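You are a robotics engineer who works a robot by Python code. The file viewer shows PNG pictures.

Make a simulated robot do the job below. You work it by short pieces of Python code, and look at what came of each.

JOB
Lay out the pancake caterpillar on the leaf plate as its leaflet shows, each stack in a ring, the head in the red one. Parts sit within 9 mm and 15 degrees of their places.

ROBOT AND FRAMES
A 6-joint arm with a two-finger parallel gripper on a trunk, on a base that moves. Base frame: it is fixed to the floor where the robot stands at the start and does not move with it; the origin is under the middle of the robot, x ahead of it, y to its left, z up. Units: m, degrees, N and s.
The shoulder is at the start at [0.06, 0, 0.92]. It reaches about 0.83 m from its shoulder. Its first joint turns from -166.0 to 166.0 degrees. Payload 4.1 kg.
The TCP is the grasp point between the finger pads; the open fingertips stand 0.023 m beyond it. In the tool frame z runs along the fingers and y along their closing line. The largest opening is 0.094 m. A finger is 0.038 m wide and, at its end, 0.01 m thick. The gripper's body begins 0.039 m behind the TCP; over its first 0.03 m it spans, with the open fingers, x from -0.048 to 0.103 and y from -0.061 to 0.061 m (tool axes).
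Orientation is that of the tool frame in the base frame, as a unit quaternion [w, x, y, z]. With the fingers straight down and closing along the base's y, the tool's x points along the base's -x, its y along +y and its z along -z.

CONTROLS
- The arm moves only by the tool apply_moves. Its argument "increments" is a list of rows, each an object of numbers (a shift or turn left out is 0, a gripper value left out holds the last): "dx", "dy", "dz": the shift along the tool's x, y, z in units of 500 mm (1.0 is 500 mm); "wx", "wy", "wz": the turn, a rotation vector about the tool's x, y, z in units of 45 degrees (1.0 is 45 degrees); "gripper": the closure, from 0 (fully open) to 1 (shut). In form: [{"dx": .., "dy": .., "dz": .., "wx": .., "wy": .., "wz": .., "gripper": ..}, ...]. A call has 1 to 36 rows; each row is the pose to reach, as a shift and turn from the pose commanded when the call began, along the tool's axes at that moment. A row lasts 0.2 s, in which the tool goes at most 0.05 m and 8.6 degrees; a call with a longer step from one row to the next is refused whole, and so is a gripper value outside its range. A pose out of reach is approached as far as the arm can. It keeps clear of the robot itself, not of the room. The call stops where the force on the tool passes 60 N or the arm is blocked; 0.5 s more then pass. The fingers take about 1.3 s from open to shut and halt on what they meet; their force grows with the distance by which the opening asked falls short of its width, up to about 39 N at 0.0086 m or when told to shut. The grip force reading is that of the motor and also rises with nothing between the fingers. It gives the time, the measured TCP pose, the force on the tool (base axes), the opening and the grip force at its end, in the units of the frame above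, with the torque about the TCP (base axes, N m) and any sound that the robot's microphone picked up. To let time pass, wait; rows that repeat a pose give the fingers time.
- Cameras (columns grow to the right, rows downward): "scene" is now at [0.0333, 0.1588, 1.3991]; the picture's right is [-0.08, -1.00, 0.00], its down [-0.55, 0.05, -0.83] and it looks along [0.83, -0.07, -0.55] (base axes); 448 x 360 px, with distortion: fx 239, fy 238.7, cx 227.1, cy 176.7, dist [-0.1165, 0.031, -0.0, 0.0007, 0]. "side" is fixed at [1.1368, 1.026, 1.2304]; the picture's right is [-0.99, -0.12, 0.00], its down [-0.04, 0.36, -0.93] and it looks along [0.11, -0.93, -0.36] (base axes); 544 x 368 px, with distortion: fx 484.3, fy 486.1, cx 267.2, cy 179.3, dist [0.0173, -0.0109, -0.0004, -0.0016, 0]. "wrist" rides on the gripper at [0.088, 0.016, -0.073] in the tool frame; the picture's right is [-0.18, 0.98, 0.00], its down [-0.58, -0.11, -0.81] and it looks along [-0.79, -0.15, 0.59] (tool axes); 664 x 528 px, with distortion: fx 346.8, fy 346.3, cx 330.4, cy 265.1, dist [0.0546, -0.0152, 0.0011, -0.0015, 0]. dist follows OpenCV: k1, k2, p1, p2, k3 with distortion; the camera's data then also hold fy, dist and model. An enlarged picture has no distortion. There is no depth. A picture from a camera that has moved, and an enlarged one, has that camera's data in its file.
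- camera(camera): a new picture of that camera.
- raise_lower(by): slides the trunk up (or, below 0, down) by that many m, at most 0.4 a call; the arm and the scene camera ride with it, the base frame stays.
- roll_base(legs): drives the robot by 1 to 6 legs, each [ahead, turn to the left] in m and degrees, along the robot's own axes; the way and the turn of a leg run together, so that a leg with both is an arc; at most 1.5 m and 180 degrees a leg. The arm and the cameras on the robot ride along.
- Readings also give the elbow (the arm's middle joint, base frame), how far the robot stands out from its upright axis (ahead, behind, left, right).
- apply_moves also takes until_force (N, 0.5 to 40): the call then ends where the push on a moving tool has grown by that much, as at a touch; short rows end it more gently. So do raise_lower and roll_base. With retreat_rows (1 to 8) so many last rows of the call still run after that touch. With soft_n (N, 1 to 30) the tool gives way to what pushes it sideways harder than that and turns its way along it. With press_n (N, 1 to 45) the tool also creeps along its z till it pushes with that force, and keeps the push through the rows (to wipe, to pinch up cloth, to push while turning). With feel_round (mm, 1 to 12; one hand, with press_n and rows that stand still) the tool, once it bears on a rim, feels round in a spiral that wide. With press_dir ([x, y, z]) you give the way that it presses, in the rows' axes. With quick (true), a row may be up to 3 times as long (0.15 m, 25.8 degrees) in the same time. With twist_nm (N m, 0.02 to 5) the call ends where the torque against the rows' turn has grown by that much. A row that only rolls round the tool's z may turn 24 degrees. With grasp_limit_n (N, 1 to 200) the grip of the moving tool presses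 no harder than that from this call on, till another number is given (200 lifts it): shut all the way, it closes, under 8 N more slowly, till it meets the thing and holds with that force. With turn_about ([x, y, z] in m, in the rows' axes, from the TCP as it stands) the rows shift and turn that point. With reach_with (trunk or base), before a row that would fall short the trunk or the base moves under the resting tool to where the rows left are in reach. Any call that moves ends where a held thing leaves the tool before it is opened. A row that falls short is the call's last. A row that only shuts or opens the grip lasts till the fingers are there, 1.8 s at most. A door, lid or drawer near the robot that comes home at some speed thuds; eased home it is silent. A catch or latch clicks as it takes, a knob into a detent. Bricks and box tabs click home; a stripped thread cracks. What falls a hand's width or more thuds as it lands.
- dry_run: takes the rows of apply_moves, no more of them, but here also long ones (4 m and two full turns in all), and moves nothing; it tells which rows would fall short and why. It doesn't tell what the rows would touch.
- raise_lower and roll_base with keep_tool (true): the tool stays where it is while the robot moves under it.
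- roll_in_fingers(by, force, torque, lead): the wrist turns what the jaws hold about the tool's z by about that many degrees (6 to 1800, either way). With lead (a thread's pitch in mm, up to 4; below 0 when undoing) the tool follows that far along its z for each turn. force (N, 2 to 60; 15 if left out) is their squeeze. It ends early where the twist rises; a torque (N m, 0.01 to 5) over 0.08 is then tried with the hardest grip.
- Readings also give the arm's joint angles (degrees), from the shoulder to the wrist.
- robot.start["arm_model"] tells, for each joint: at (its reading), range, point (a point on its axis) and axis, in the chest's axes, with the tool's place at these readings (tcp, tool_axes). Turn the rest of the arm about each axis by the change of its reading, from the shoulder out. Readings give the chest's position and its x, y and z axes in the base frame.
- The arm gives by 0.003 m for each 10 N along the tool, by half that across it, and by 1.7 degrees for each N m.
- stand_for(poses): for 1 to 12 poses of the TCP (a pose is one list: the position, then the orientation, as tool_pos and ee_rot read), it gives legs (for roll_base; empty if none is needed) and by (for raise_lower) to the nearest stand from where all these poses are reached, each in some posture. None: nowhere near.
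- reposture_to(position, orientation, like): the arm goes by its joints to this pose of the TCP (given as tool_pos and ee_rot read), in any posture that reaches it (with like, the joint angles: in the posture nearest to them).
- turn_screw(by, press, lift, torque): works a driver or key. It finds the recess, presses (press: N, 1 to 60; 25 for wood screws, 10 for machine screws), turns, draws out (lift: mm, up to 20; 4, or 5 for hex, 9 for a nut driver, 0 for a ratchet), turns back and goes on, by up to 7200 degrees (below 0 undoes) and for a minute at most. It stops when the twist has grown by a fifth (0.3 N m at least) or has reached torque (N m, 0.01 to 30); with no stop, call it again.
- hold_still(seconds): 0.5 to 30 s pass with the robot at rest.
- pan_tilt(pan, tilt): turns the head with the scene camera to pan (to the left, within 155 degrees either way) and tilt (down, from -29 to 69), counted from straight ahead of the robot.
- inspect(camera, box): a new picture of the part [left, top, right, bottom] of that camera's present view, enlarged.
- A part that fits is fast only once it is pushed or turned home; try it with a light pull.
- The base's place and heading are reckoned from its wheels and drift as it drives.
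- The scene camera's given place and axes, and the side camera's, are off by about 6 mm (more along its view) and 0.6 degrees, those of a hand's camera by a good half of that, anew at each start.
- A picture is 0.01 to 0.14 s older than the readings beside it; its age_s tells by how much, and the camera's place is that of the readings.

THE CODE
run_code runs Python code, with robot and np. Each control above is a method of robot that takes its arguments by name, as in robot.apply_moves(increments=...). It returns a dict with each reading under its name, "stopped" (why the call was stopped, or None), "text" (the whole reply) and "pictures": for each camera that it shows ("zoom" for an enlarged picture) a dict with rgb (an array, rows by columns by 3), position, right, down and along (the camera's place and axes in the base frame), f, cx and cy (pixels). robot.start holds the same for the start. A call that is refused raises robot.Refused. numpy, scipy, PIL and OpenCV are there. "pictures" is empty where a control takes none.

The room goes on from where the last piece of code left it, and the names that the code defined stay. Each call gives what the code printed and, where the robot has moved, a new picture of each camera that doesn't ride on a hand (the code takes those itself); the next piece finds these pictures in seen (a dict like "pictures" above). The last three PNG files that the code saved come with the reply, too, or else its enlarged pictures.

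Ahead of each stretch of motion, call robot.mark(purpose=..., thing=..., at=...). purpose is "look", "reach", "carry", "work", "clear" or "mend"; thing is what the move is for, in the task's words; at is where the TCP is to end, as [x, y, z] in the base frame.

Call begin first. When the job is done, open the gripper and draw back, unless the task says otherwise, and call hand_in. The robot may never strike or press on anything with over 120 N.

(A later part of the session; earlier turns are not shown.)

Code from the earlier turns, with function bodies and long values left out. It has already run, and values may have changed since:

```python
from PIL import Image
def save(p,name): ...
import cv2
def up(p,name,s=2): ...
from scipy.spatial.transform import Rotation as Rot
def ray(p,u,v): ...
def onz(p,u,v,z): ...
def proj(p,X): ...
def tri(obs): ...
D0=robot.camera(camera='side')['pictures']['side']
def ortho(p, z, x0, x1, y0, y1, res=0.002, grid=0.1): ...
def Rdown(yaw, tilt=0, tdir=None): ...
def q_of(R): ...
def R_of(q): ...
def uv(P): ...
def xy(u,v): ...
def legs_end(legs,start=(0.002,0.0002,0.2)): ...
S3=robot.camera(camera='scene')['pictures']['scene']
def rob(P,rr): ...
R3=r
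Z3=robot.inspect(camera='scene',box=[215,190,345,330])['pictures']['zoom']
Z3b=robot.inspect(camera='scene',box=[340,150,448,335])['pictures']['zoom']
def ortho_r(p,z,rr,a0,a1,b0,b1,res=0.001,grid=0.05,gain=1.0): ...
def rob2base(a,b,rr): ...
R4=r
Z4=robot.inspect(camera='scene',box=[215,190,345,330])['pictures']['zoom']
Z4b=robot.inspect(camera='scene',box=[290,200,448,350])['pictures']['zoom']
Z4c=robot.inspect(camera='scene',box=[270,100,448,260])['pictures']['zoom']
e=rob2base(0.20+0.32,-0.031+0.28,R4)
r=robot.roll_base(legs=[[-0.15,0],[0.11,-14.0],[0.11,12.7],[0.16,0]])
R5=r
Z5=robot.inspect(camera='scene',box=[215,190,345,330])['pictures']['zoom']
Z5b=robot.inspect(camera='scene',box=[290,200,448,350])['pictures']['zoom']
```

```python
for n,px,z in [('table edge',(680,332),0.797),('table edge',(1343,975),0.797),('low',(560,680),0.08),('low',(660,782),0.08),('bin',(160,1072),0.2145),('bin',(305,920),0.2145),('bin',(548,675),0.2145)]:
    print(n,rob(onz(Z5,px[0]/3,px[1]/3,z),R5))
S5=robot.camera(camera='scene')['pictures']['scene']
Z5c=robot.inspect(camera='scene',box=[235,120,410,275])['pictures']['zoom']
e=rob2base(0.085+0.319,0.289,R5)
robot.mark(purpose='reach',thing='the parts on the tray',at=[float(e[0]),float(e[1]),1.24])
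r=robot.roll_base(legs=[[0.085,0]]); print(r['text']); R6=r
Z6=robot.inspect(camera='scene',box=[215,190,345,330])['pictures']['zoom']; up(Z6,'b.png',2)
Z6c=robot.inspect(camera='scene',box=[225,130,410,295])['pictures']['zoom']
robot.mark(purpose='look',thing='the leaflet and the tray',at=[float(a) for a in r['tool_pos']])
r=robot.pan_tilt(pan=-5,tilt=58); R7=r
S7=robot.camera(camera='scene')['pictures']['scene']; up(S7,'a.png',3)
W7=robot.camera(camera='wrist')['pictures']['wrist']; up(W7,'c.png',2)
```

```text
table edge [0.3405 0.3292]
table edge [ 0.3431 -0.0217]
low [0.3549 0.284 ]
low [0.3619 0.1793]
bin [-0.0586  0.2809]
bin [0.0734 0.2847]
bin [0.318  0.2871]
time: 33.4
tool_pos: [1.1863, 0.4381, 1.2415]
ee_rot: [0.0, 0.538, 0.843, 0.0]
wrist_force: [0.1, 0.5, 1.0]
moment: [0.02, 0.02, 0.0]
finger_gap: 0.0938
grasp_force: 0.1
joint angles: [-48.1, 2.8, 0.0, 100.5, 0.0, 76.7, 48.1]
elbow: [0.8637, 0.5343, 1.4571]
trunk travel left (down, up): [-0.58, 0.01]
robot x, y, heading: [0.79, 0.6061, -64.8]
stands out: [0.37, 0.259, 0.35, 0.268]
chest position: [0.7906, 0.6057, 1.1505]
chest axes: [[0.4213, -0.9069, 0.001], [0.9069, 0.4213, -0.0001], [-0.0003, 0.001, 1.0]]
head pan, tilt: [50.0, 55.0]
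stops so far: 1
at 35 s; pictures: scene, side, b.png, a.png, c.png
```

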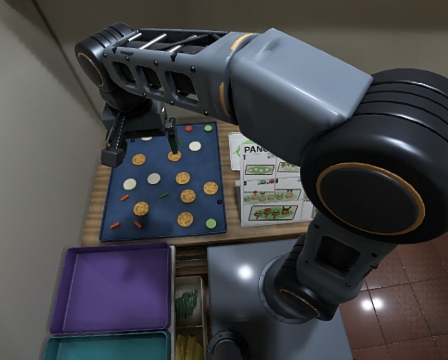

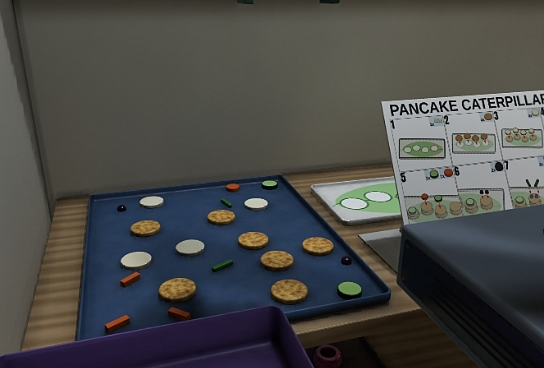

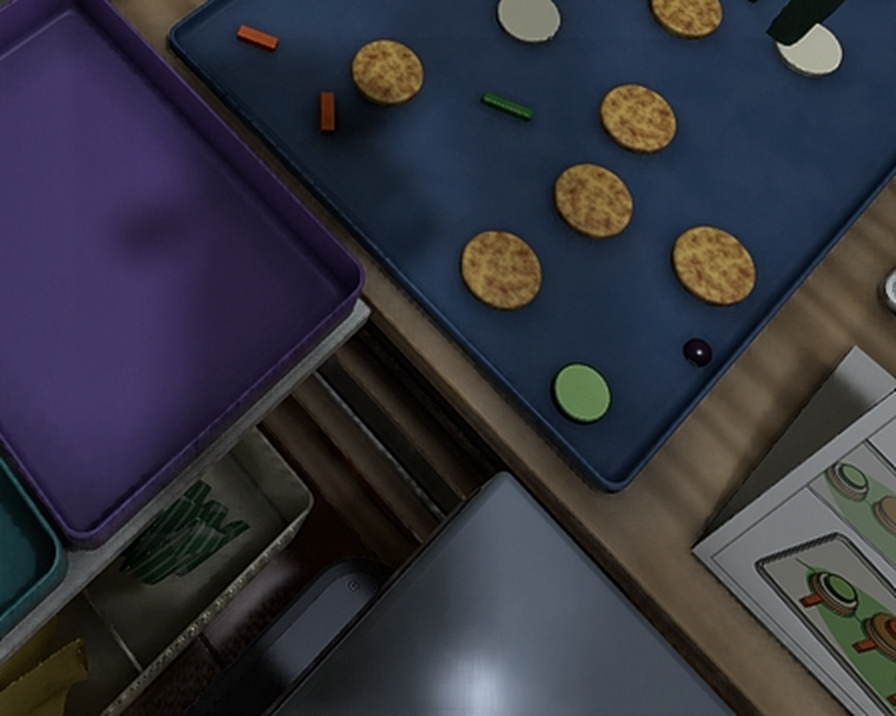

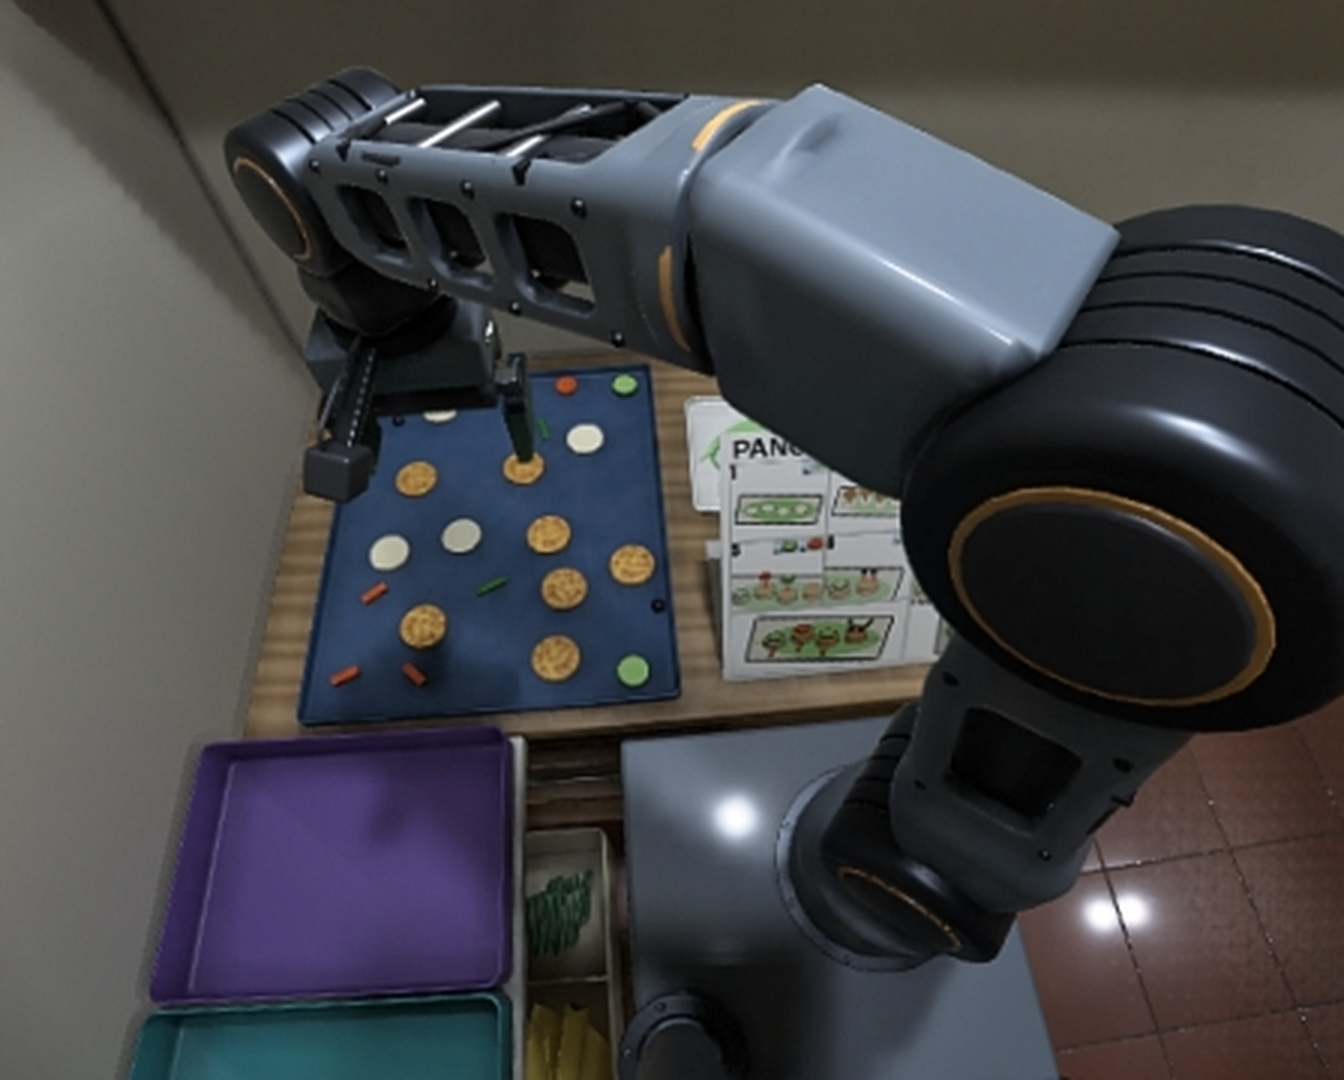

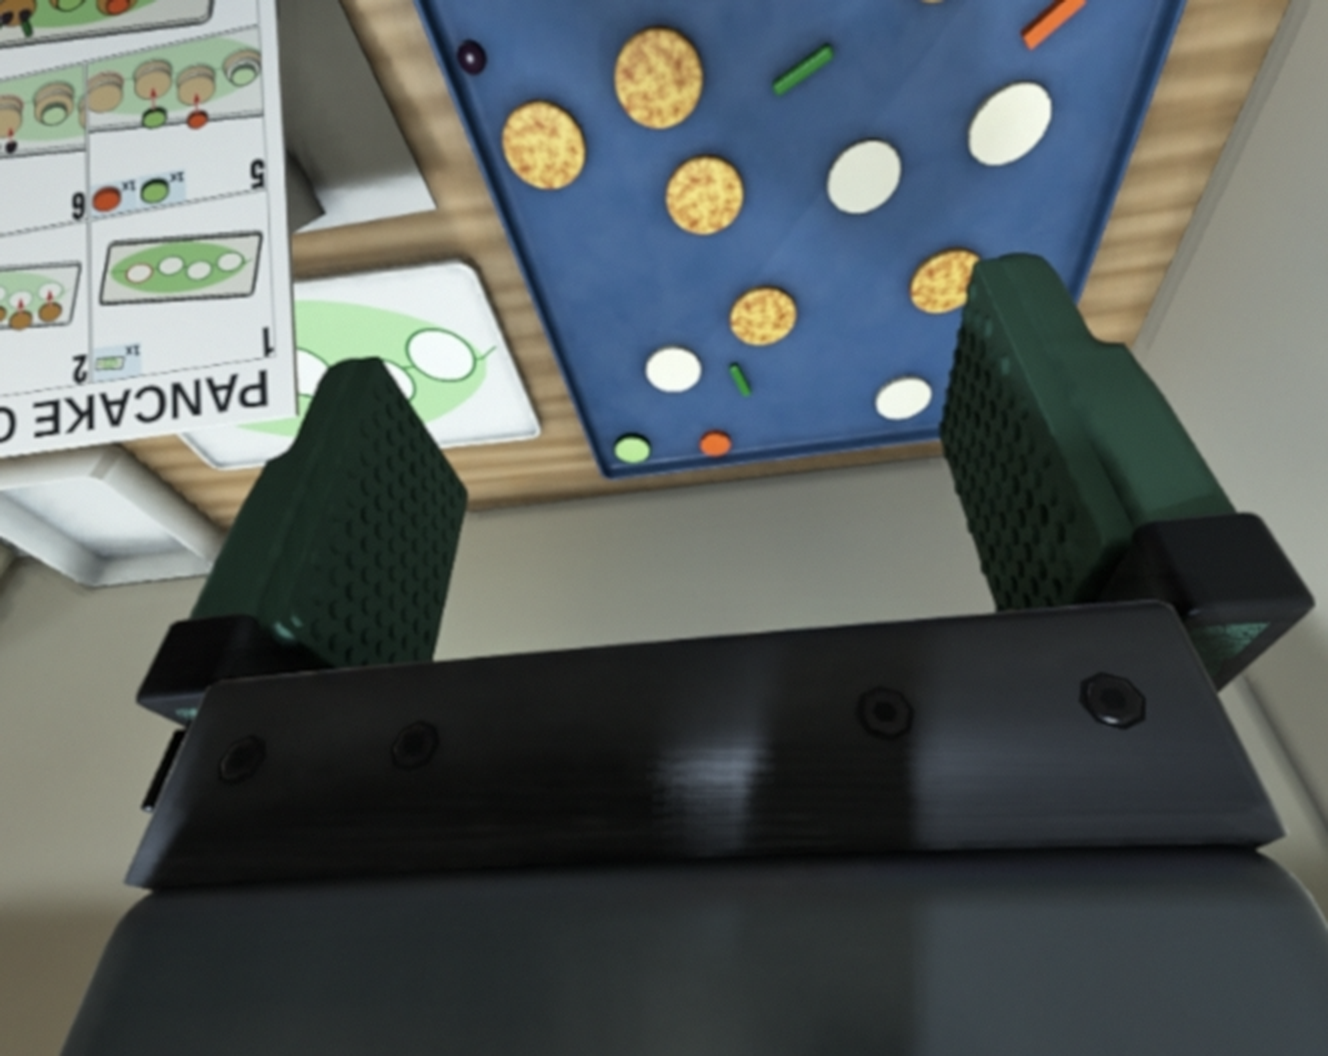

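```python
C0=np.array(R7['chest position']); C0[2]=0
HH=np.arctan2(R7['chest axes'][0][1],R7['chest axes'][0][0]); RW=Rot.from_euler('z',HH).as_matrix()
def toW(P): return RW.T@(np.array(P,float)-C0)
def toB(P): return RW@np.array(P,float)+C0
def camW(p):
    q=dict(p); q['position']=toW(p['position'])
    for k in ('right','down','along'): q[k]=RW.T@np.array(p[k])
    return q
def poseW(r): return toW(r['tool_pos']), RW.T@R_of(r['ee_rot'])
print(poseW(R7), toW(R7['elbow']), R7['text'])
H7=camW(robot.inspect(camera='scene',box=[90,112,270,250])['pictures']['zoom'])
Wz7=camW(robot.inspect(camera='wrist',box=[180,0,600,260])['pictures']['zoom'])
Dz=camW(robot.inspect(camera='side',box=[75,165,400,345])['pictures']['zoom'])
Image.fromarray(ortho(H7,0.81,0.2,0.9,-0.1,0.7,0.0007,0.05)).save('a.png')
Image.fromarray(ortho(camW(W7),0.81,0.2,0.9,-0.4,0.7,0.0008,0.05)).save('b.png')
Image.fromarray(ortho(Dz,0.81,0.2,0.9,-0.1,0.7,0.0007,0.05)).save('c.png')
```

```text
(array([0.3187, 0.2873, 1.2403]), array([[-1.    , -0.0002,  0.    ],
       [-0.0002,  1.    ,  0.    ],
       [ 0.    ,  0.    , -1.    ]])) [0.0946 0.0361 1.4571] time: 35.1
tool_pos: [1.1859, 0.4368, 1.2403]
ee_rot: [0.0, 0.538, 0.843, 0.0]
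wrist_force: [-0.6, 1.1, 0.6]
moment: [-0.02, -0.01, 0.03]
finger_gap: 0.0938
grasp_force: 0.1
joint angles: [-48.1, 2.8, 0.0, 100.5, 0.0, 76.7, 48.1]
elbow: [0.8637, 0.5343, 1.4571]
trunk travel left (down, up): [-0.58, 0.01]
robot x, y, heading: [0.79, 0.6061, -64.8]
stands out: [0.371, 0.259, 0.35, 0.268]
chest position: [0.7911, 0.6049, 1.1495]
chest axes: [[0.421, -0.9071, 0.0], [0.9071, 0.421, -0.0001], [0.0001, 0.0001, 1.0]]
head pan, tilt: [-5.0, 58.0]
stops so far: 1
at 35 s; pictures: a.png, b.png, c.png
```

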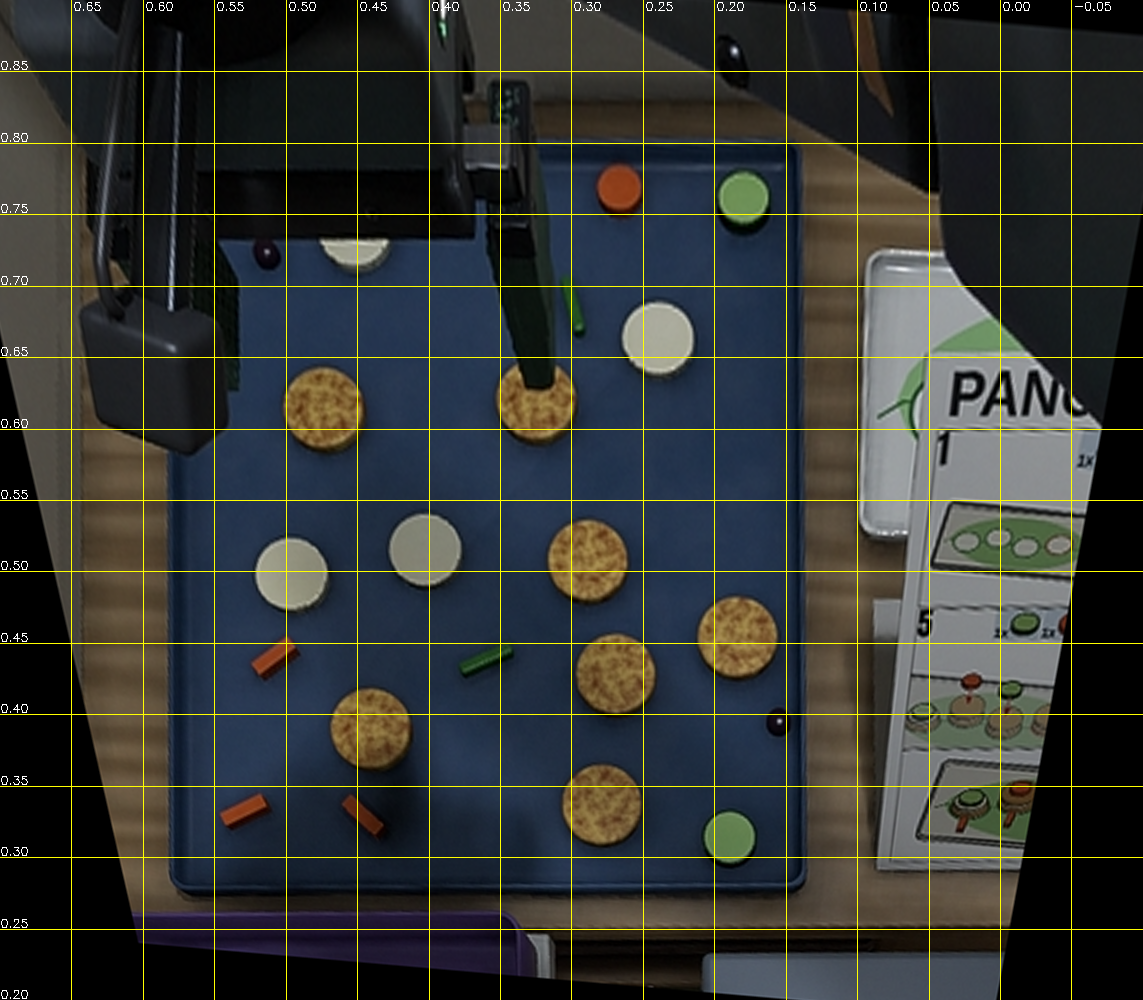

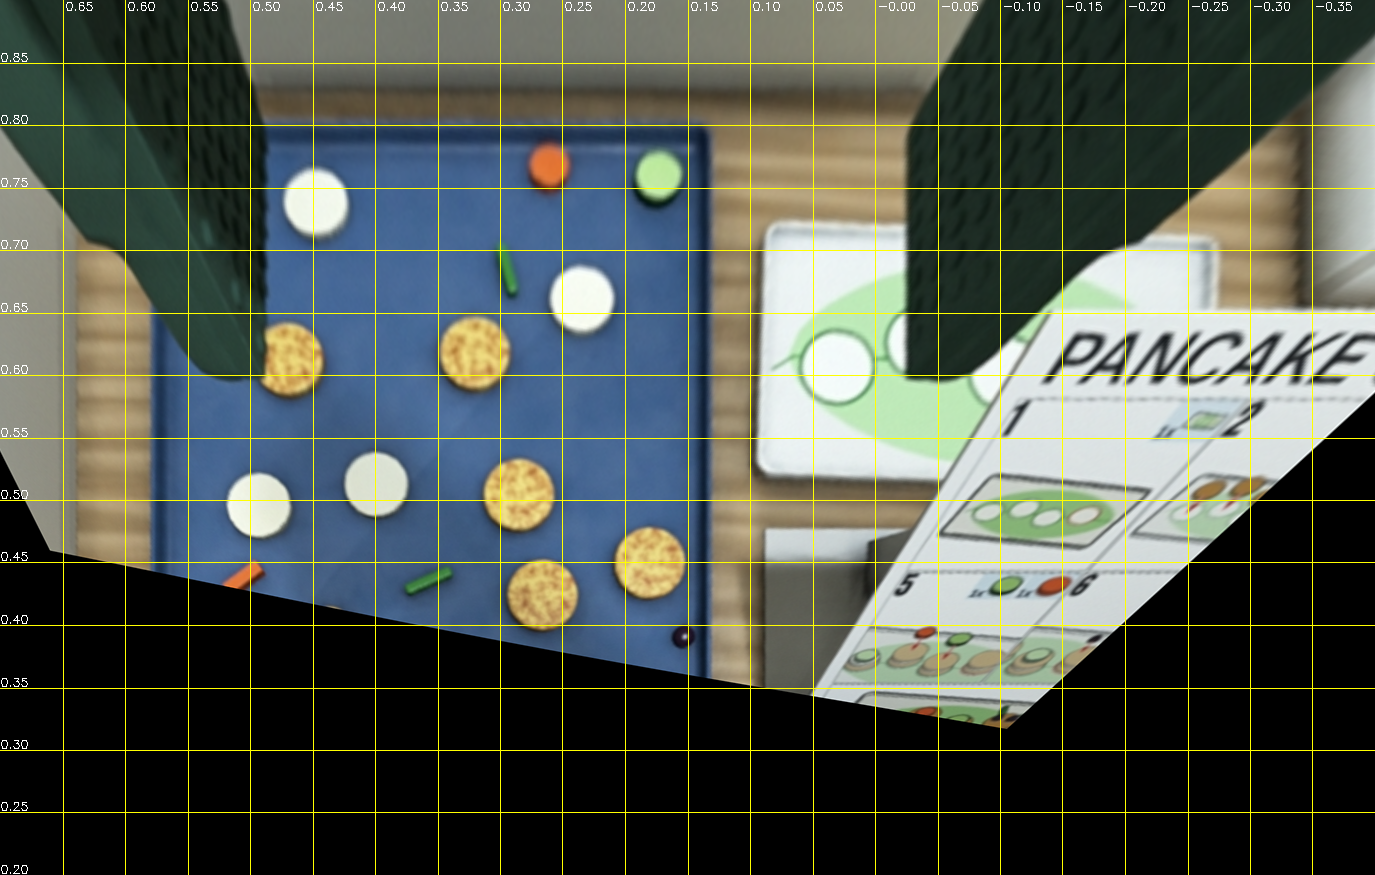

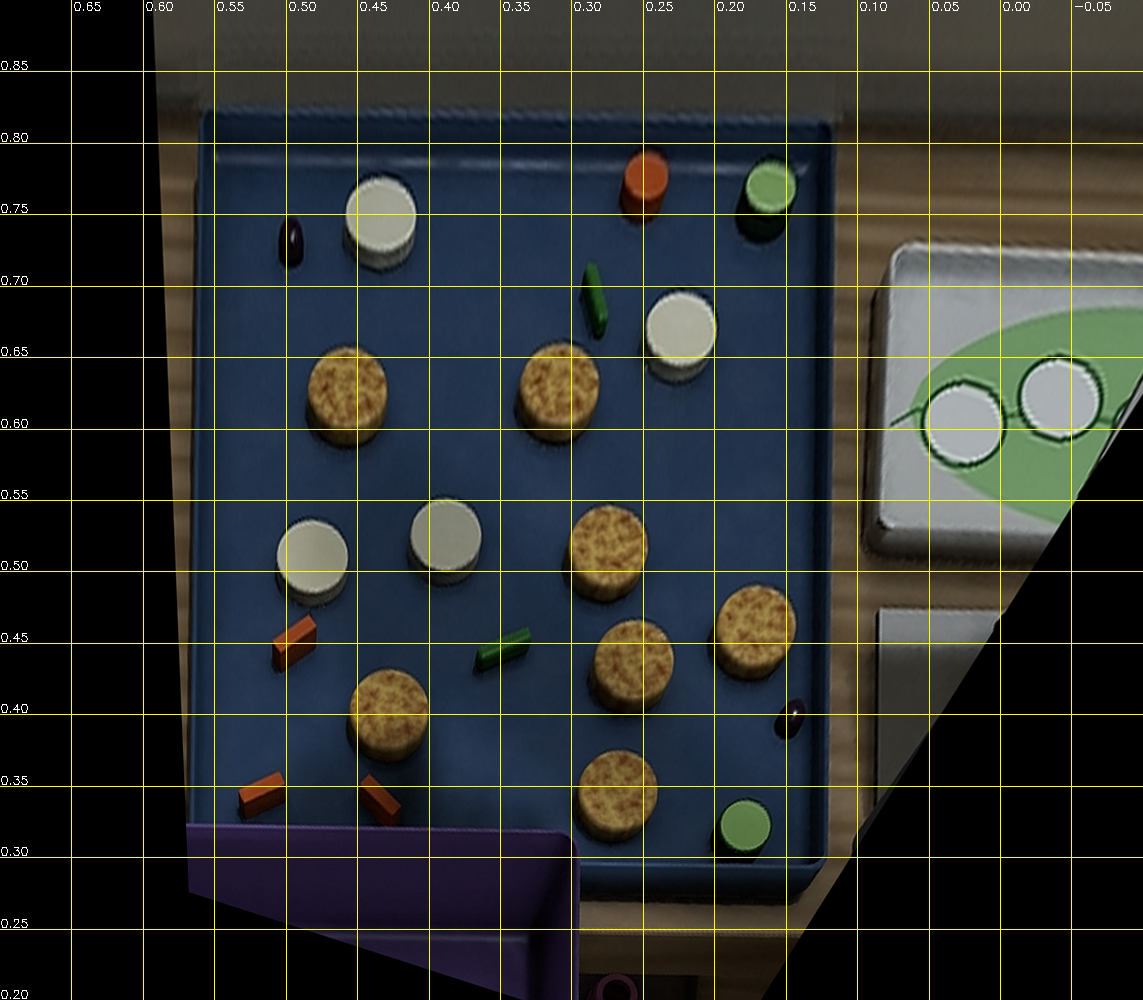

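```python
def camT(p,r):
    # camera in tool frame
    P=np.array(r['tool_pos']); R=R_of(r['ee_rot']); q=dict(p); q['position']=R.T@(np.array(p['position'])-P)
    for k in ('right','down','along'): q[k]=R.T@np.array(p[k])
    return q
WT=camT(W7,R7); print(WT['position'],WT['right'],WT['down'],WT['along'])
def ony(p,u,v,y):
    o,d=ray(p,u,v); return o+d*(y-o[1])/d[1]
for px in [(383,362),(467,497),(465,520),(433,660),(325,655),(290,610)]:
    print('L',px,ony(WT,px[0]/2,px[1]/2,-0.0469))
for px in [(973,265),(940,420),(940,440),(997,610),(1085,600)]:
    print('R',px,ony(WT,px[0]/2,px[1]/2,0.0469))
def plane_view(p,o,ax,ay,n,m,res,gain=1.0):
    I,J=np.meshgrid(np.arange(n),np.arange(m),indexing='ij')
    P=np.array(o)+J.ravel()[:,None]*res*np.array(ax)+I.ravel()[:,None]*res*np.array(ay)
    q=proj(p,P)
    im=cv2.remap(p['rgb'],q[:,0].reshape(n,m).astype(np.float32),q[:,1].reshape(n,m).astype(np.float32),cv2.INTER_CUBIC)
    return np.clip(im*gain,0,255).astype(np.uint8)
ims=[]
for y in (-0.0469,0.0469):
    im=plane_view(WT,[-0.04,y,-0.045],[1,0,0],[0,0,1],800,800,0.0001,2.0)
    for k in range(0,800,100): cv2.line(im,(k,0),(k,799),(255,255,0),1); cv2.line(im,(0,k+50),(799,k+50),(255,255,0),1)
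    ims.append(im)
Image.fromarray(np.hstack(ims)).save('a.png')
Dc=camW(robot.inspect(camera='side',box=[315,245,405,320])['pictures']['zoom']); up(Dc,'b.png',2)
Wl=camW(robot.inspect(camera='wrist',box=[0,0,300,240])['pictures']['zoom']); up(Wl,'c.png',2)
print('leaflet TL',tri([(camW(W7),297/2,416/2),(camW(S7),721/3,433/3)]))
```

```text
[ 0.0863  0.0168 -0.0728] [-0.1851  0.9827 -0.0003] [-0.5802 -0.1096 -0.807 ] [-0.7932 -0.1491  0.5906]
L (383, 362) [ 0.014  -0.0469  0.0249]
L (467, 497) [-0.0228 -0.0469  0.0233]
L (465, 520) [-0.0239 -0.0469  0.0178]
L (433, 660) [-0.0232 -0.0469 -0.0154]
L (325, 655) [ 0.0055 -0.0469 -0.028 ]
L (290, 610) [ 0.0147 -0.0469 -0.0259]
R (973, 265) [0.0261 0.0469 0.0092]
R (940, 420) [-0.0032  0.0469  0.0101]
R (940, 440) [-0.0062  0.0469  0.0083]
R (997, 610) [-0.0059  0.0469 -0.0243]
R (1085, 600) [ 0.0192  0.0469 -0.0372]
leaflet TL (array([0.4417, 0.0846, 1.066 ]), [np.float64(0.002112058017987263), np.float64(0.002112058017987072)])
at 35 s; pictures: a.png, b.png, c.png
```

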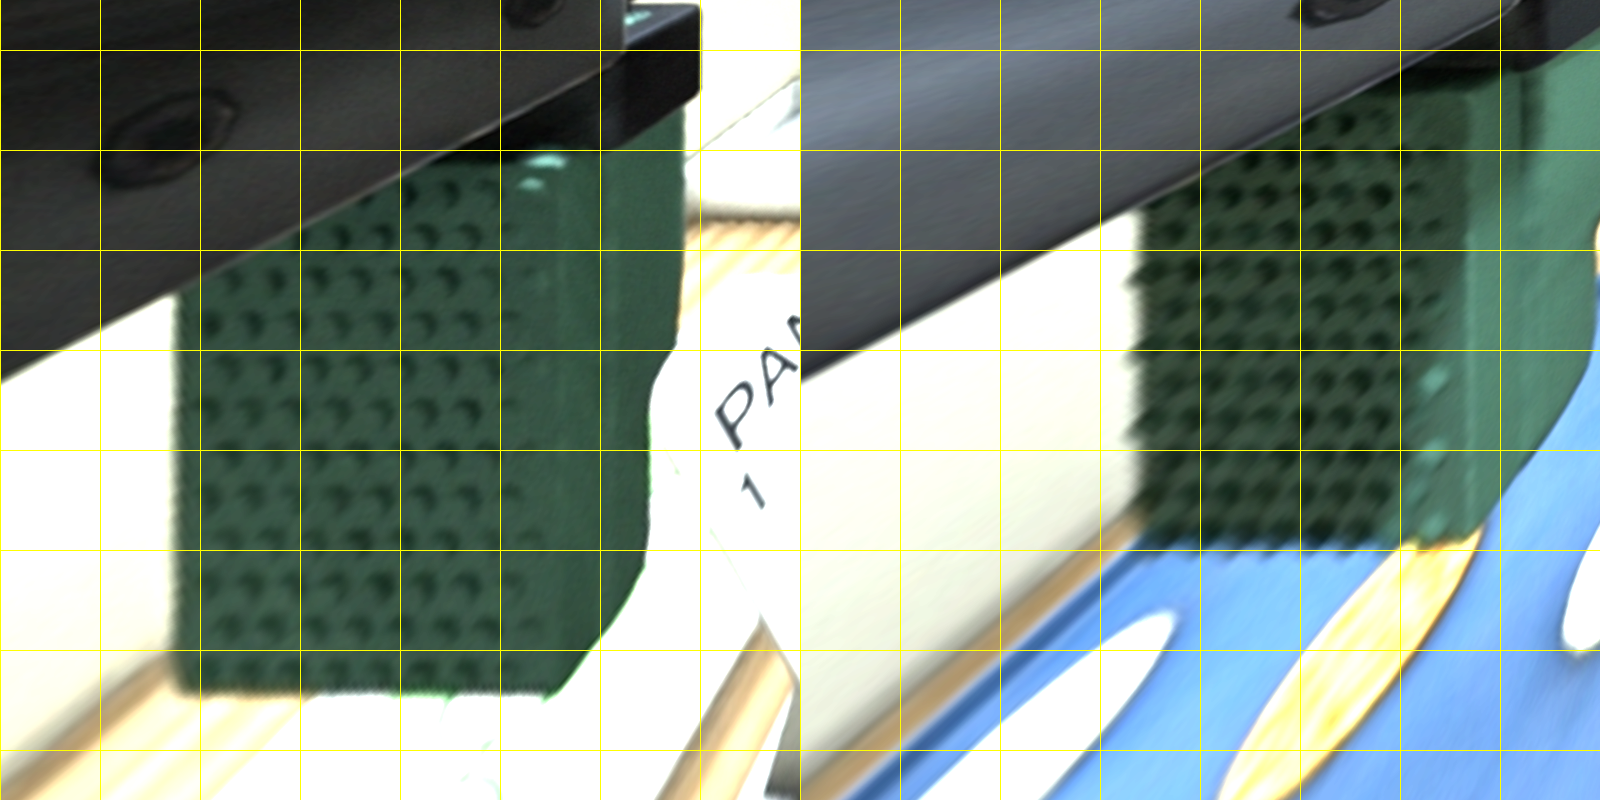

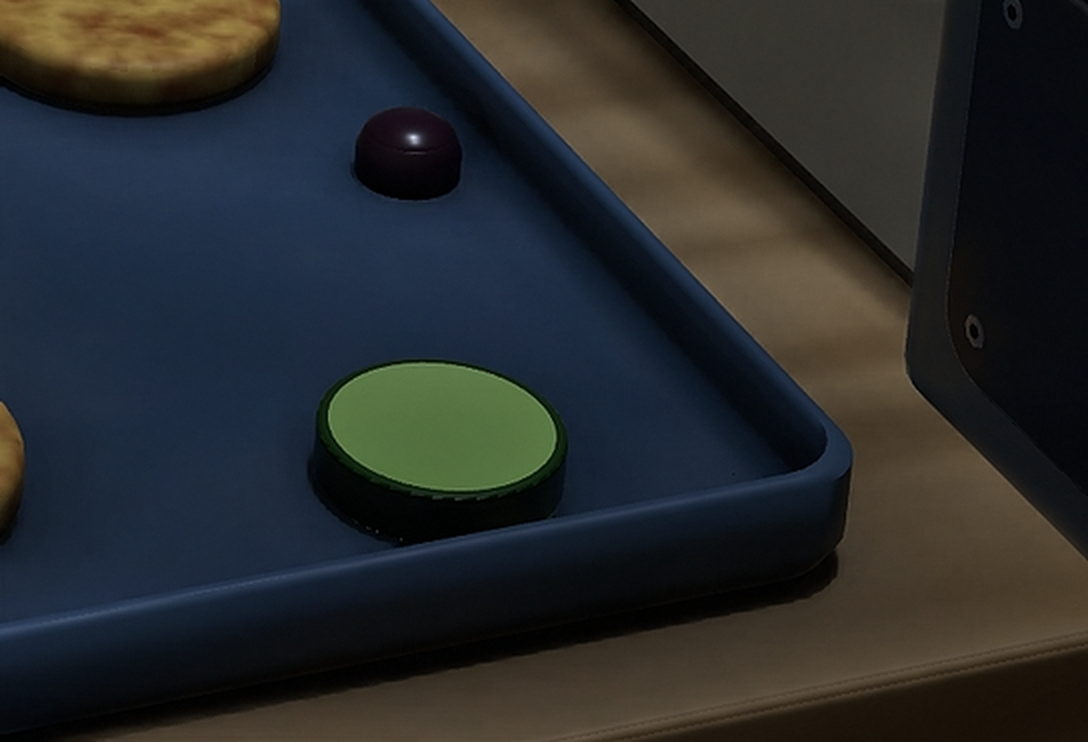

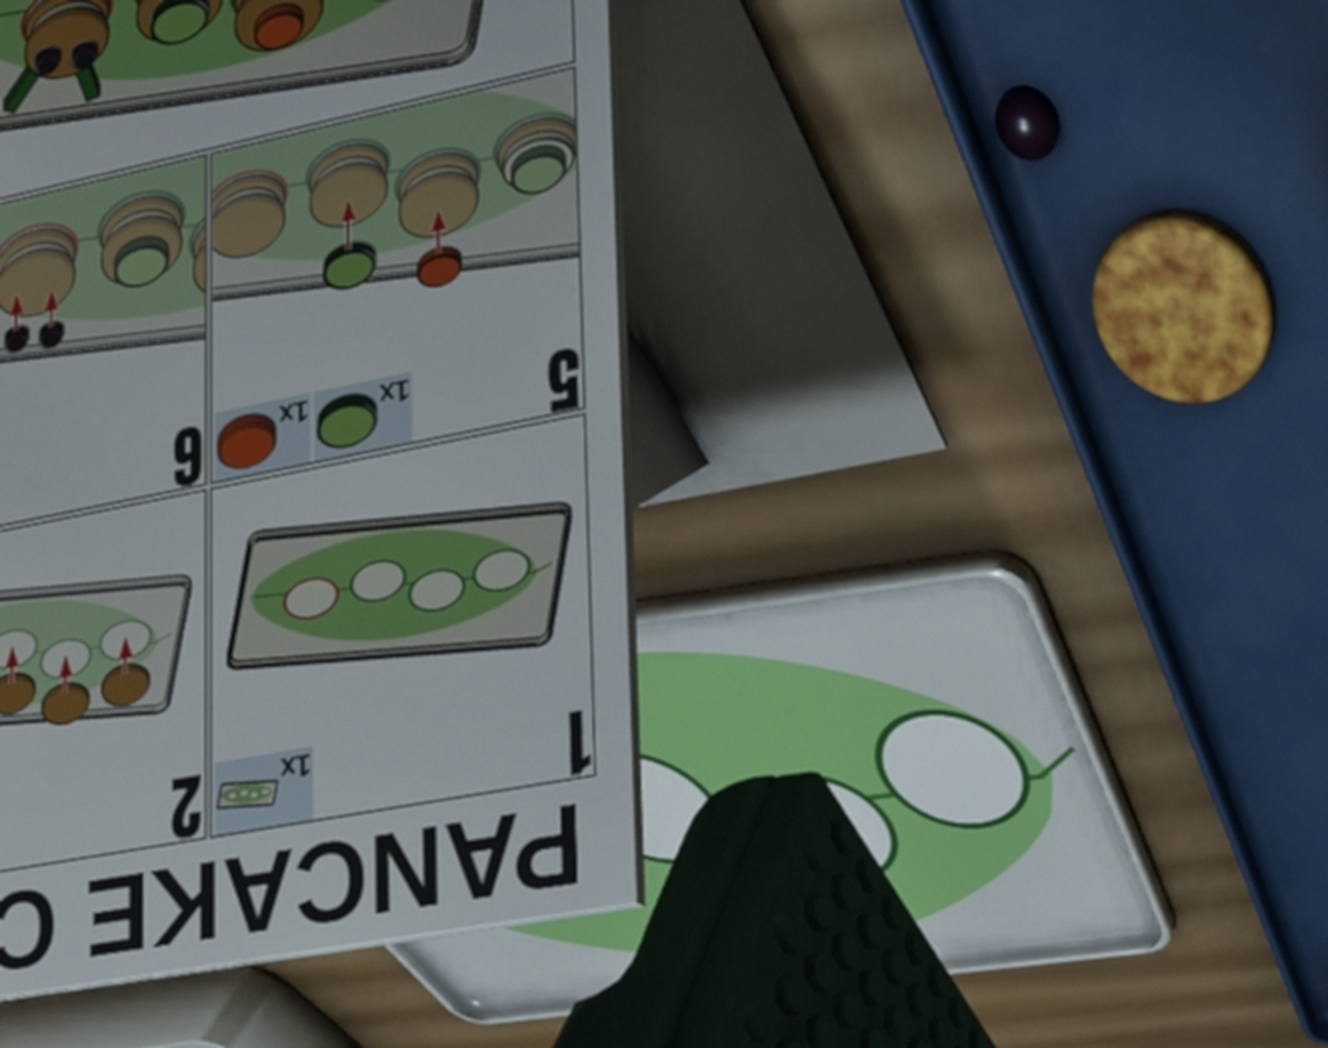

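```python
AM=robot.start['arm_model']; JI=[0,1,3,4,5,6]
Q0=np.array(AM['at'])[JI]; PT=np.array(AM['point'])[JI]; AX=np.array(AM['axis'])[JI]; AX=AX/np.linalg.norm(AX,axis=1)[:,None]
LIM=np.array(AM['range'])[JI]; TCP0=np.array(AM['tcp']); TA0=np.array(AM['tool_axes']).T
def rotm(a,t):
    c,s=np.cos(t),np.sin(t); K=np.array([[0,-a[2],a[1]],[a[2],0,-a[0]],[-a[1],a[0],0]]); return np.eye(3)+s*K+(1-c)*K@K
def fk_all(q,zc):
    R=np.eye(3); t=np.array([0,0,zc]); out=[]
    for i in range(6):
        Ri=rotm(AX[i],np.radians(q[i]-Q0[i])); t=t+R@(PT[i]-Ri@PT[i]); R=R@Ri; out.append((R,t))
    return out
def fk(q,zc):
    R,t=fk_all(q,zc)[-1]; return R@TCP0+t, R@TA0
def jq(r): return np.array(r['joint angles'])[JI]
LU=np.linalg.norm(PT[2]-PT[1]); LF=np.linalg.norm(PT[4]-PT[2]); LT=np.linalg.norm(TCP0-PT[4])
rad0=np.array([np.cos(np.radians(48.1)),np.sin(np.radians(48.1)),0])
aU0=np.degrees(np.arctan2((PT[2]-PT[1])@rad0,(PT[2]-PT[1])[2])); aF0=np.degrees(np.arctan2((PT[4]-PT[2])@rad0,(PT[4]-PT[2])[2]))
print(LU,LF,LT,aU0,aF0)
def ik(P,R,zc,near=None):
    Wc=np.array(P)-LT*R[:,2]-np.array([0.06,0,zc]); az=np.degrees(np.arctan2(Wc[1],Wc[0])); rr=np.hypot(Wc[0],Wc[1]); d=np.linalg.norm(Wc)
    if d>LU+LF: return None,d
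    al=np.degrees(np.arccos((LU**2+d*d-LF**2)/(2*LU*d))); be=180-np.degrees(np.arccos((LU**2+LF**2-d*d)/(2*LU*LF)))
    aU=np.degrees(np.arctan2(rr,Wc[2]))-al
    q=np.array([-az,Q0[1]+aU-aU0,Q0[2]+be-(aF0-aU0),0,0,0])
    R3=fk_all(np.r_[q[:3],Q0[3:]],zc)[2][0]
    f=R3@AX[3]; s=R3@AX[4]; z=R[:,2]
    q6=np.degrees(np.arccos(np.clip(f@z,-1,1))); n=np.cross(f,z)
    q5=np.degrees(np.arctan2(np.cross(s,n)@f,s@n)) if np.linalg.norm(n)>1e-6 else 0
    sols=[]
    for a,b in ((q5,q6),((q5+360)%360-180,-q6)):
        qq=np.r_[q[:3],a,b,0]; _,Rt=fk(qq,zc); qq[5]=np.degrees(np.arctan2(np.cross(Rt[:,0],R[:,0])@z,Rt[:,0]@R[:,0])); sols.append(qq)
    if near is None: return sols[0],d
    return min(sols,key=lambda s_:np.abs(s_-near)[3:].sum()),d
P7_,R7_=poseW(R7); print(ik(P7_,R7_,1.15), fk(jq(R7),1.15))
def circ(c,a,r,n=40):
    a=a/np.linalg.norm(a); e1=np.cross(a,[0.3,0.5,0.8]); e1/=np.linalg.norm(e1); e2=np.cross(a,e1); t=np.linspace(0,2*np.pi,n,endpoint=False)
    return c+r*(np.cos(t)[:,None]*e1+np.sin(t)[:,None]*e2)
def draw(im,p,P,s,col=(255,0,0),closed=True,th=1):
    q=(proj(p,P)+0.5)*s-0.5
    cv2.polylines(im,[np.round(q*16).astype(np.int32)],closed,col,th,cv2.LINE_AA,4)
def big(p,s,gain=1.0): return np.clip(cv2.resize(p['rgb'],None,fx=s,fy=s,interpolation=cv2.INTER_CUBIC).astype(float)*gain,0,255).astype(np.uint8)
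S7w=camW(S7); im=big(S7w,3,1.4); zc=1.15; o=np.array([0,0,zc]); sd=AX[1]
for c,r_,w in ((PT[2]+o,0.055,0.045),(PT[4]+o,0.04,0.045)):
    for sg in (-1,1): draw(im,S7w,circ(c+sg*w*sd,sd,r_),3)
fa=AX[3]; fu=np.cross(fa,sd)
for s_ in (0,0.1,0.17):
    c=PT[3]+o+s_*fa; draw(im,S7w,np.array([c+a*0.04*fu+b*0.04*sd for a,b in ((1,1),(1,-1),(-1,-1),(-1,1))]),3,(0,255,0))
Image.fromarray(im).save('a.png')
```

```text
0.31423335278101844 0.3388186092882149 0.177 9.415465543761387 97.1888814510922
(array([-48.0046,   2.6383, 100.7674,  -0.0051,  76.5986,  47.9943]), np.float64(0.47003402877293166)) (array([0.3189, 0.2883, 1.2409]), array([[-1.    ,  0.    , -0.    ],
       [-0.    ,  1.    ,  0.0001],
       [-0.    ,  0.0001, -1.    ]]))
at 35 s; pictures: a.png
```

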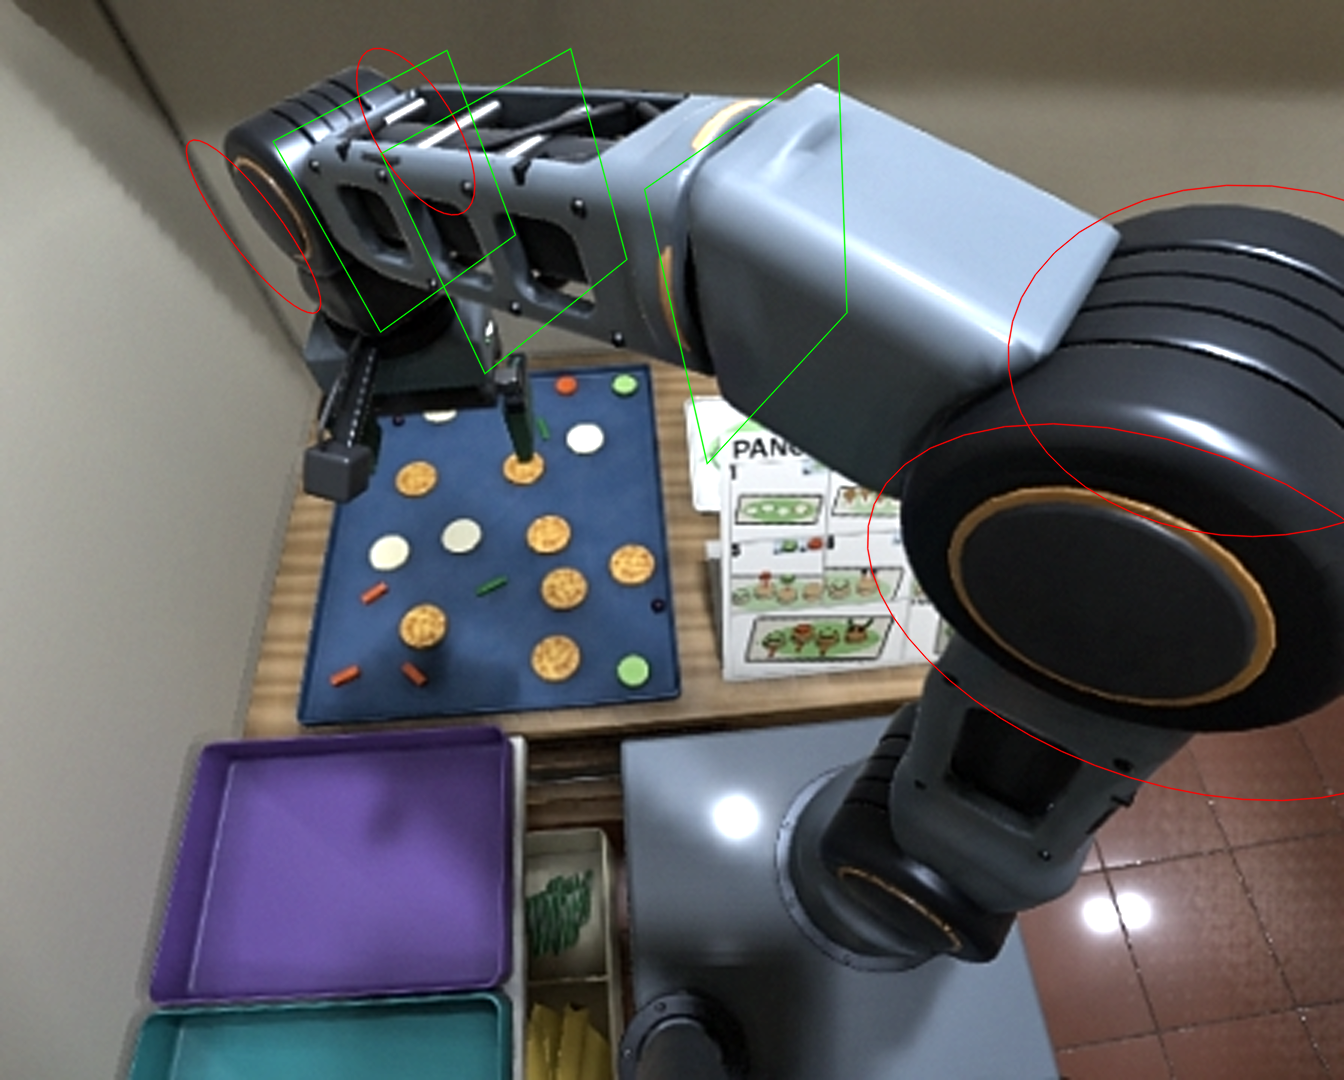

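```python
def Rt(xaz,tilt=0,roll=0):
    # xaz: azimuth of tool x (camera side); tilt>0: fingers point toward the camera side (camera up)
    R=Rot.from_euler('z',xaz,degrees=True).as_matrix()@np.diag([1,-1,-1.])
    return R@Rot.from_euler('y',tilt,degrees=True).as_matrix()@Rot.from_euler('x',roll,degrees=True).as_matrix()
print(Rt(0,30))
def grid_quad(o,a,b,d=0.008):
    n=max(2,int(np.linalg.norm(a)/d)+1); m=max(2,int(np.linalg.norm(b)/d)+1)
    I,J=np.meshgrid(np.linspace(0,1,n),np.linspace(0,1,m)); return np.array(o)+I.ravel()[:,None]*np.array(a)+J.ravel()[:,None]*np.array(b)
LEAF=np.vstack([grid_quad([0.291,0.087,0.80],[0.153,0,0.267],[0,-0.425,0]),grid_quad([0.479,0.008,0.80],[-0.08,0,0.19],[0,-0.265,0])])
BOX=np.vstack([grid_quad([0.246,0.315,0.80],[0,0,0.058],[0,0.33,0]),grid_quad([0.246,0.315,0.858],[-0.3,0,0],[0,0.01,0])])
def dseg(P,a,b):
    ab=b-a; t=np.clip((P-a)@ab/max(ab@ab,1e-12),0,1); return np.linalg.norm(P-a-t[:,None]*ab,axis=1).min()
def dbox(Pl,lo,hi):
    return np.linalg.norm(np.maximum(np.maximum(np.array(lo)-Pl,Pl-np.array(hi)),0),axis=1).min()
HB=[([-0.019,-0.063,-0.039],[0.019,0.063,0.023]),([-0.048,-0.063,-0.10],[0.048,0.063,-0.039]),([0.04,-0.01,-0.11],[0.11,0.04,-0.055])]
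def clear(P,R,zc,OB=None,near=None):
    OB=LEAF if OB is None else OB
    q,d=ik(P,R,zc,near)
    if q is None: return None,d,None,None
    F=fk_all(q,zc); T=lambda i,p:F[i][0]@p+F[i][1]
    sh=T(0,PT[1]); el=T(1,PT[2]); fo=T(2,PT[3]); wr=T(2,PT[4])
    arm=min(dseg(OB,sh,el)-0.048,dseg(OB,el,el)-0.06,dseg(OB,el,fo)-0.045,dseg(OB,fo,wr)-0.04,dseg(OB,wr,P-0.09*R[:,2])-0.045)
    Pl=(OB-P)@R; hand=min(dbox(Pl,*b) for b in HB)
    return q,d,arm,hand
def tcp_for(part,zf,xaz,tilt,xo=None,gap=0.0012):
    # part: xy of the part's middle; zf: floor under it; xo: horizontal distance from the finger's lowest corner to the part's middle
    R=Rt(xaz,tilt); h=np.array([np.cos(np.radians(xaz)),np.sin(np.radians(xaz)),0])
    if xo is None: xo=0.019 if abs(tilt)<3 else min(0.019,0.0035/np.tan(np.radians(abs(tilt))))
    sg=1 if tilt>=0 else -1
    corner=np.array([part[0],part[1],zf+gap])-sg*xo*h
    return corner-R@np.array([-sg*0.019,0,0.023]),R
def rep(n,P,R,zc=1.155):
    q,d,a,h=clear(P,R,zc)
    print('%-14s d=%.3f'%(n,d), 'UNREACH' if q is None else 'arm %.3f hand %.3f q=%s'%(a,h,np.round(q).astype(int)))
az=lambda p: np.degrees(np.arctan2(p[1],p[0]-0.06))
rings=[(0.603,0.03),(0.62,-0.038),(0.60,-0.105),(0.615,-0.175)]
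for i,p in enumerate(rings):
    for t in (0,10,22,32,45): rep('ring%d t%d'%(i+1,t),*tcp_for(p,0.803+(0.009 if t==45 else 0.015 if t else 0),90,t))
sh=np.array([-0.03,-0.036])
for n,p,ts in [('P7',(0.613,0.471),(15,22,26)),('carrot',(0.766,0.263),(28,32,36)),('C2',(0.759,0.176),(22,28,34)),('B1',(0.661,0.237),(0,8)),('P5',(0.618,0.322),(0,)),('B3',(0.497,0.494),(0,)),('GS2',(0.685,0.297),(10,15))]:
    p=np.array(p)+sh
    for t in ts: rep('%s t%d'%(n,t),*tcp_for(p,0.803,az(p)+14,t))
for n,p,ts in [('B4',(0.738,0.449),(42,46,50)),('G2',(0.72,0.512),(48,52,55))]:
    p=np.array(p)+sh
    for t in ts: rep('%s t%d'%(n,t),*tcp_for(p,0.803,az(p)+10,t),0.95)
for t in (0,5,10,16,22):
    rep('antL t%d'%t,*tcp_for((0.615+0.045,-0.175+0.02),0.803,22,t,0.006)); rep('antR t%d'%t,*tcp_for((0.615+0.045,-0.175-0.02),0.803,-22,t,0.006))
for p in rings[:3]:
    for t in (0,-10): rep('leg t%d'%t,*tcp_for((p[0]-0.05,p[1]),0.803,0,t))
    rep('leg in',*tcp_for((p[0]-0.05,p[1]),0.803,180,0))
```

```text
[[ 0.866  0.     0.5  ]
 [ 0.    -1.     0.   ]
 [ 0.5    0.    -0.866]]
ring1 t0       d=0.564 arm 0.043 hand 0.061 q=[-3 67 73  0 39 93]
ring1 t10      d=0.560 arm 0.051 hand 0.064 q=[ 1 65 75 15 41 78]
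ring1 t22      d=0.563 arm 0.047 hand 0.065 q=[ 4 66 74 31 46 63]
ring1 t32      d=0.569 arm 0.039 hand 0.066 q=[ 7 69 72 42 52 53]
ring1 t45      d=0.583 arm 0.021 hand 0.065 q=[11 74 66 52 62 45]
ring2 t0       d=0.581 arm 0.047 hand 0.078 q=[ 4 70 67  0 43 86]
ring2 t10      d=0.581 arm 0.054 hand 0.080 q=[ 7 69 67 14 46 73]
ring2 t22      d=0.587 arm 0.047 hand 0.080 q=[11 71 65 28 52 61]
ring2 t32      d=0.596 arm 0.037 hand 0.080 q=[13 74 61 37 60 54]
ring2 t45      d=0.614 arm 0.012 hand 0.079 q=[17 80 52 46 71 48]
ring3 t0       d=0.570 arm 0.039 hand 0.058 q=[11 68 71  0 41 79]
ring3 t10      d=0.574 arm 0.044 hand 0.061 q=[15 67 70 13 46 66]
ring3 t22      d=0.584 arm 0.037 hand 0.061 q=[18 70 66 26 54 55]
ring3 t32      d=0.597 arm 0.025 hand 0.061 q=[20 74 61 34 63 49]
ring3 t45      d=0.618 arm -0.002 hand 0.060 q=[24 81 50 42 75 45]
ring4 t0       d=0.601 arm 0.034 hand 0.073 q=[18 74 59  0 47 73]
ring4 t10      d=0.609 arm 0.037 hand 0.075 q=[21 74 55 11 55 62]
ring4 t22      d=0.622 arm 0.025 hand 0.075 q=[23 78 48 22 64 55]
ring4 t32      d=0.637 arm 0.004 hand 0.076 q=[26 84 38 30 75 52]
ring4 t45      d=0.661 UNREACH
P7 t15         d=0.653 UNREACH
P7 t22         d=0.636 arm 0.133 hand 0.318 q=[-38  84  39  10  36 158]
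P7 t26         d=0.627 arm 0.139 hand 0.314 q=[-38  81  46  14  29 153]
carrot t28     d=0.653 UNREACH
carrot t32     d=0.644 arm 0.002 hand 0.256 q=[-16  89  32  17  29 151]
carrot t36     d=0.635 arm 0.010 hand 0.249 q=[-16  86  40  26  22 142]
C2 t22         d=0.640 arm 0.012 hand 0.226 q=[-10  86  36   9  37 158]
C2 t28         d=0.625 arm 0.025 hand 0.215 q=[-10  81  47  17  26 151]
C2 t34         d=0.611 arm 0.029 hand 0.204 q=[ -9  78  54  32  17 135]
B1 t0          d=0.624 arm 0.047 hand 0.197 q=[-19  79  47   0  53 166]
B1 t8          d=0.597 arm 0.053 hand 0.188 q=[-19  73  60   3  39 163]
P5 t0          d=0.619 arm 0.093 hand 0.232 q=[-28  78  50   0  52 166]
B3 t0          d=0.631 arm 0.189 hand 0.322 q=[-48  82  43   0  56 166]
GS2 t10        d=0.634 arm 0.054 hand 0.245 q=[-23  83  41   3  47 163]
GS2 t15        d=0.624 arm 0.059 hand 0.245 q=[-23  80  47   6  39 161]
B4 t42         d=0.647 arm 0.039 hand 0.353 q=[-31  74  28  13  37 161]
B4 t46         d=0.637 arm 0.048 hand 0.347 q=[-30  69  38  19  28 155]
B4 t50         d=0.627 arm 0.054 hand 0.342 q=[-30  67  45  27  21 146]
G2 t48         d=0.653 UNREACH
G2 t52         d=0.644 arm 0.060 hand 0.387 q=[-35  74  32  24  24 150]
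G2 t55         d=0.637 arm 0.064 hand 0.384 q=[-35  72  38  33  19 141]
antL t0        d=0.648 arm -0.002 hand 0.141 q=[ 14  89  27   0  64 144]
antR t0        d=0.661 UNREACH
antL t5        d=0.634 arm 0.023 hand 0.135 q=[ 15  83  40   4  53 141]
antR t5        d=0.644 arm 0.006 hand 0.135 q=[  18   87   32    0   56 -176]
antL t10       d=0.621 arm 0.033 hand 0.130 q=[ 16  79  49   9  45 137]
antR t10       d=0.627 arm 0.028 hand 0.130 q=[  18   80   45   -1   44 -175]
antL t16       d=0.606 arm 0.033 hand 0.123 q=[ 17  75  57  17  37 128]
antR t16       d=0.608 arm 0.032 hand 0.123 q=[  18   76   56   -2   33 -174]
antL t22       d=0.592 arm 0.028 hand 0.117 q=[ 18  73  63  29  30 117]
antR t22       d=0.589 arm 0.029 hand 0.117 q=[  18   72   64   -4   22 -172]
leg t0         d=0.516 arm 0.022 hand 0.050 q=[  -3   61   88    0   31 -177]
leg t-10       d=0.550 arm 0.038 hand 0.057 q=[  -3   65   78    1   47 -177]
leg in         d=0.516 arm 0.022 hand 0.012 q=[-3 61 88  0 31  3]
leg t0         d=0.533 arm 0.030 hand 0.065 q=[  4  63  83   0  34 176]
leg t-10       d=0.567 arm 0.044 hand 0.073 q=[  4  68  72  -1  50 177]
leg in         d=0.533 arm 0.030 hand 0.014 q=[ 4 63 83  0 34 -4]
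leg t0         d=0.523 arm 0.018 hand 0.047 q=[ 12  62  86   0  32 168]
leg t-10       d=0.556 arm 0.034 hand 0.054 q=[ 11  66  76  -3  48 171]
leg in         d=0.523 arm 0.018 hand 0.000 q=[ 12  62  86   0  32 -12]
at 35 s; pictures: none, as the robot has not moved
```

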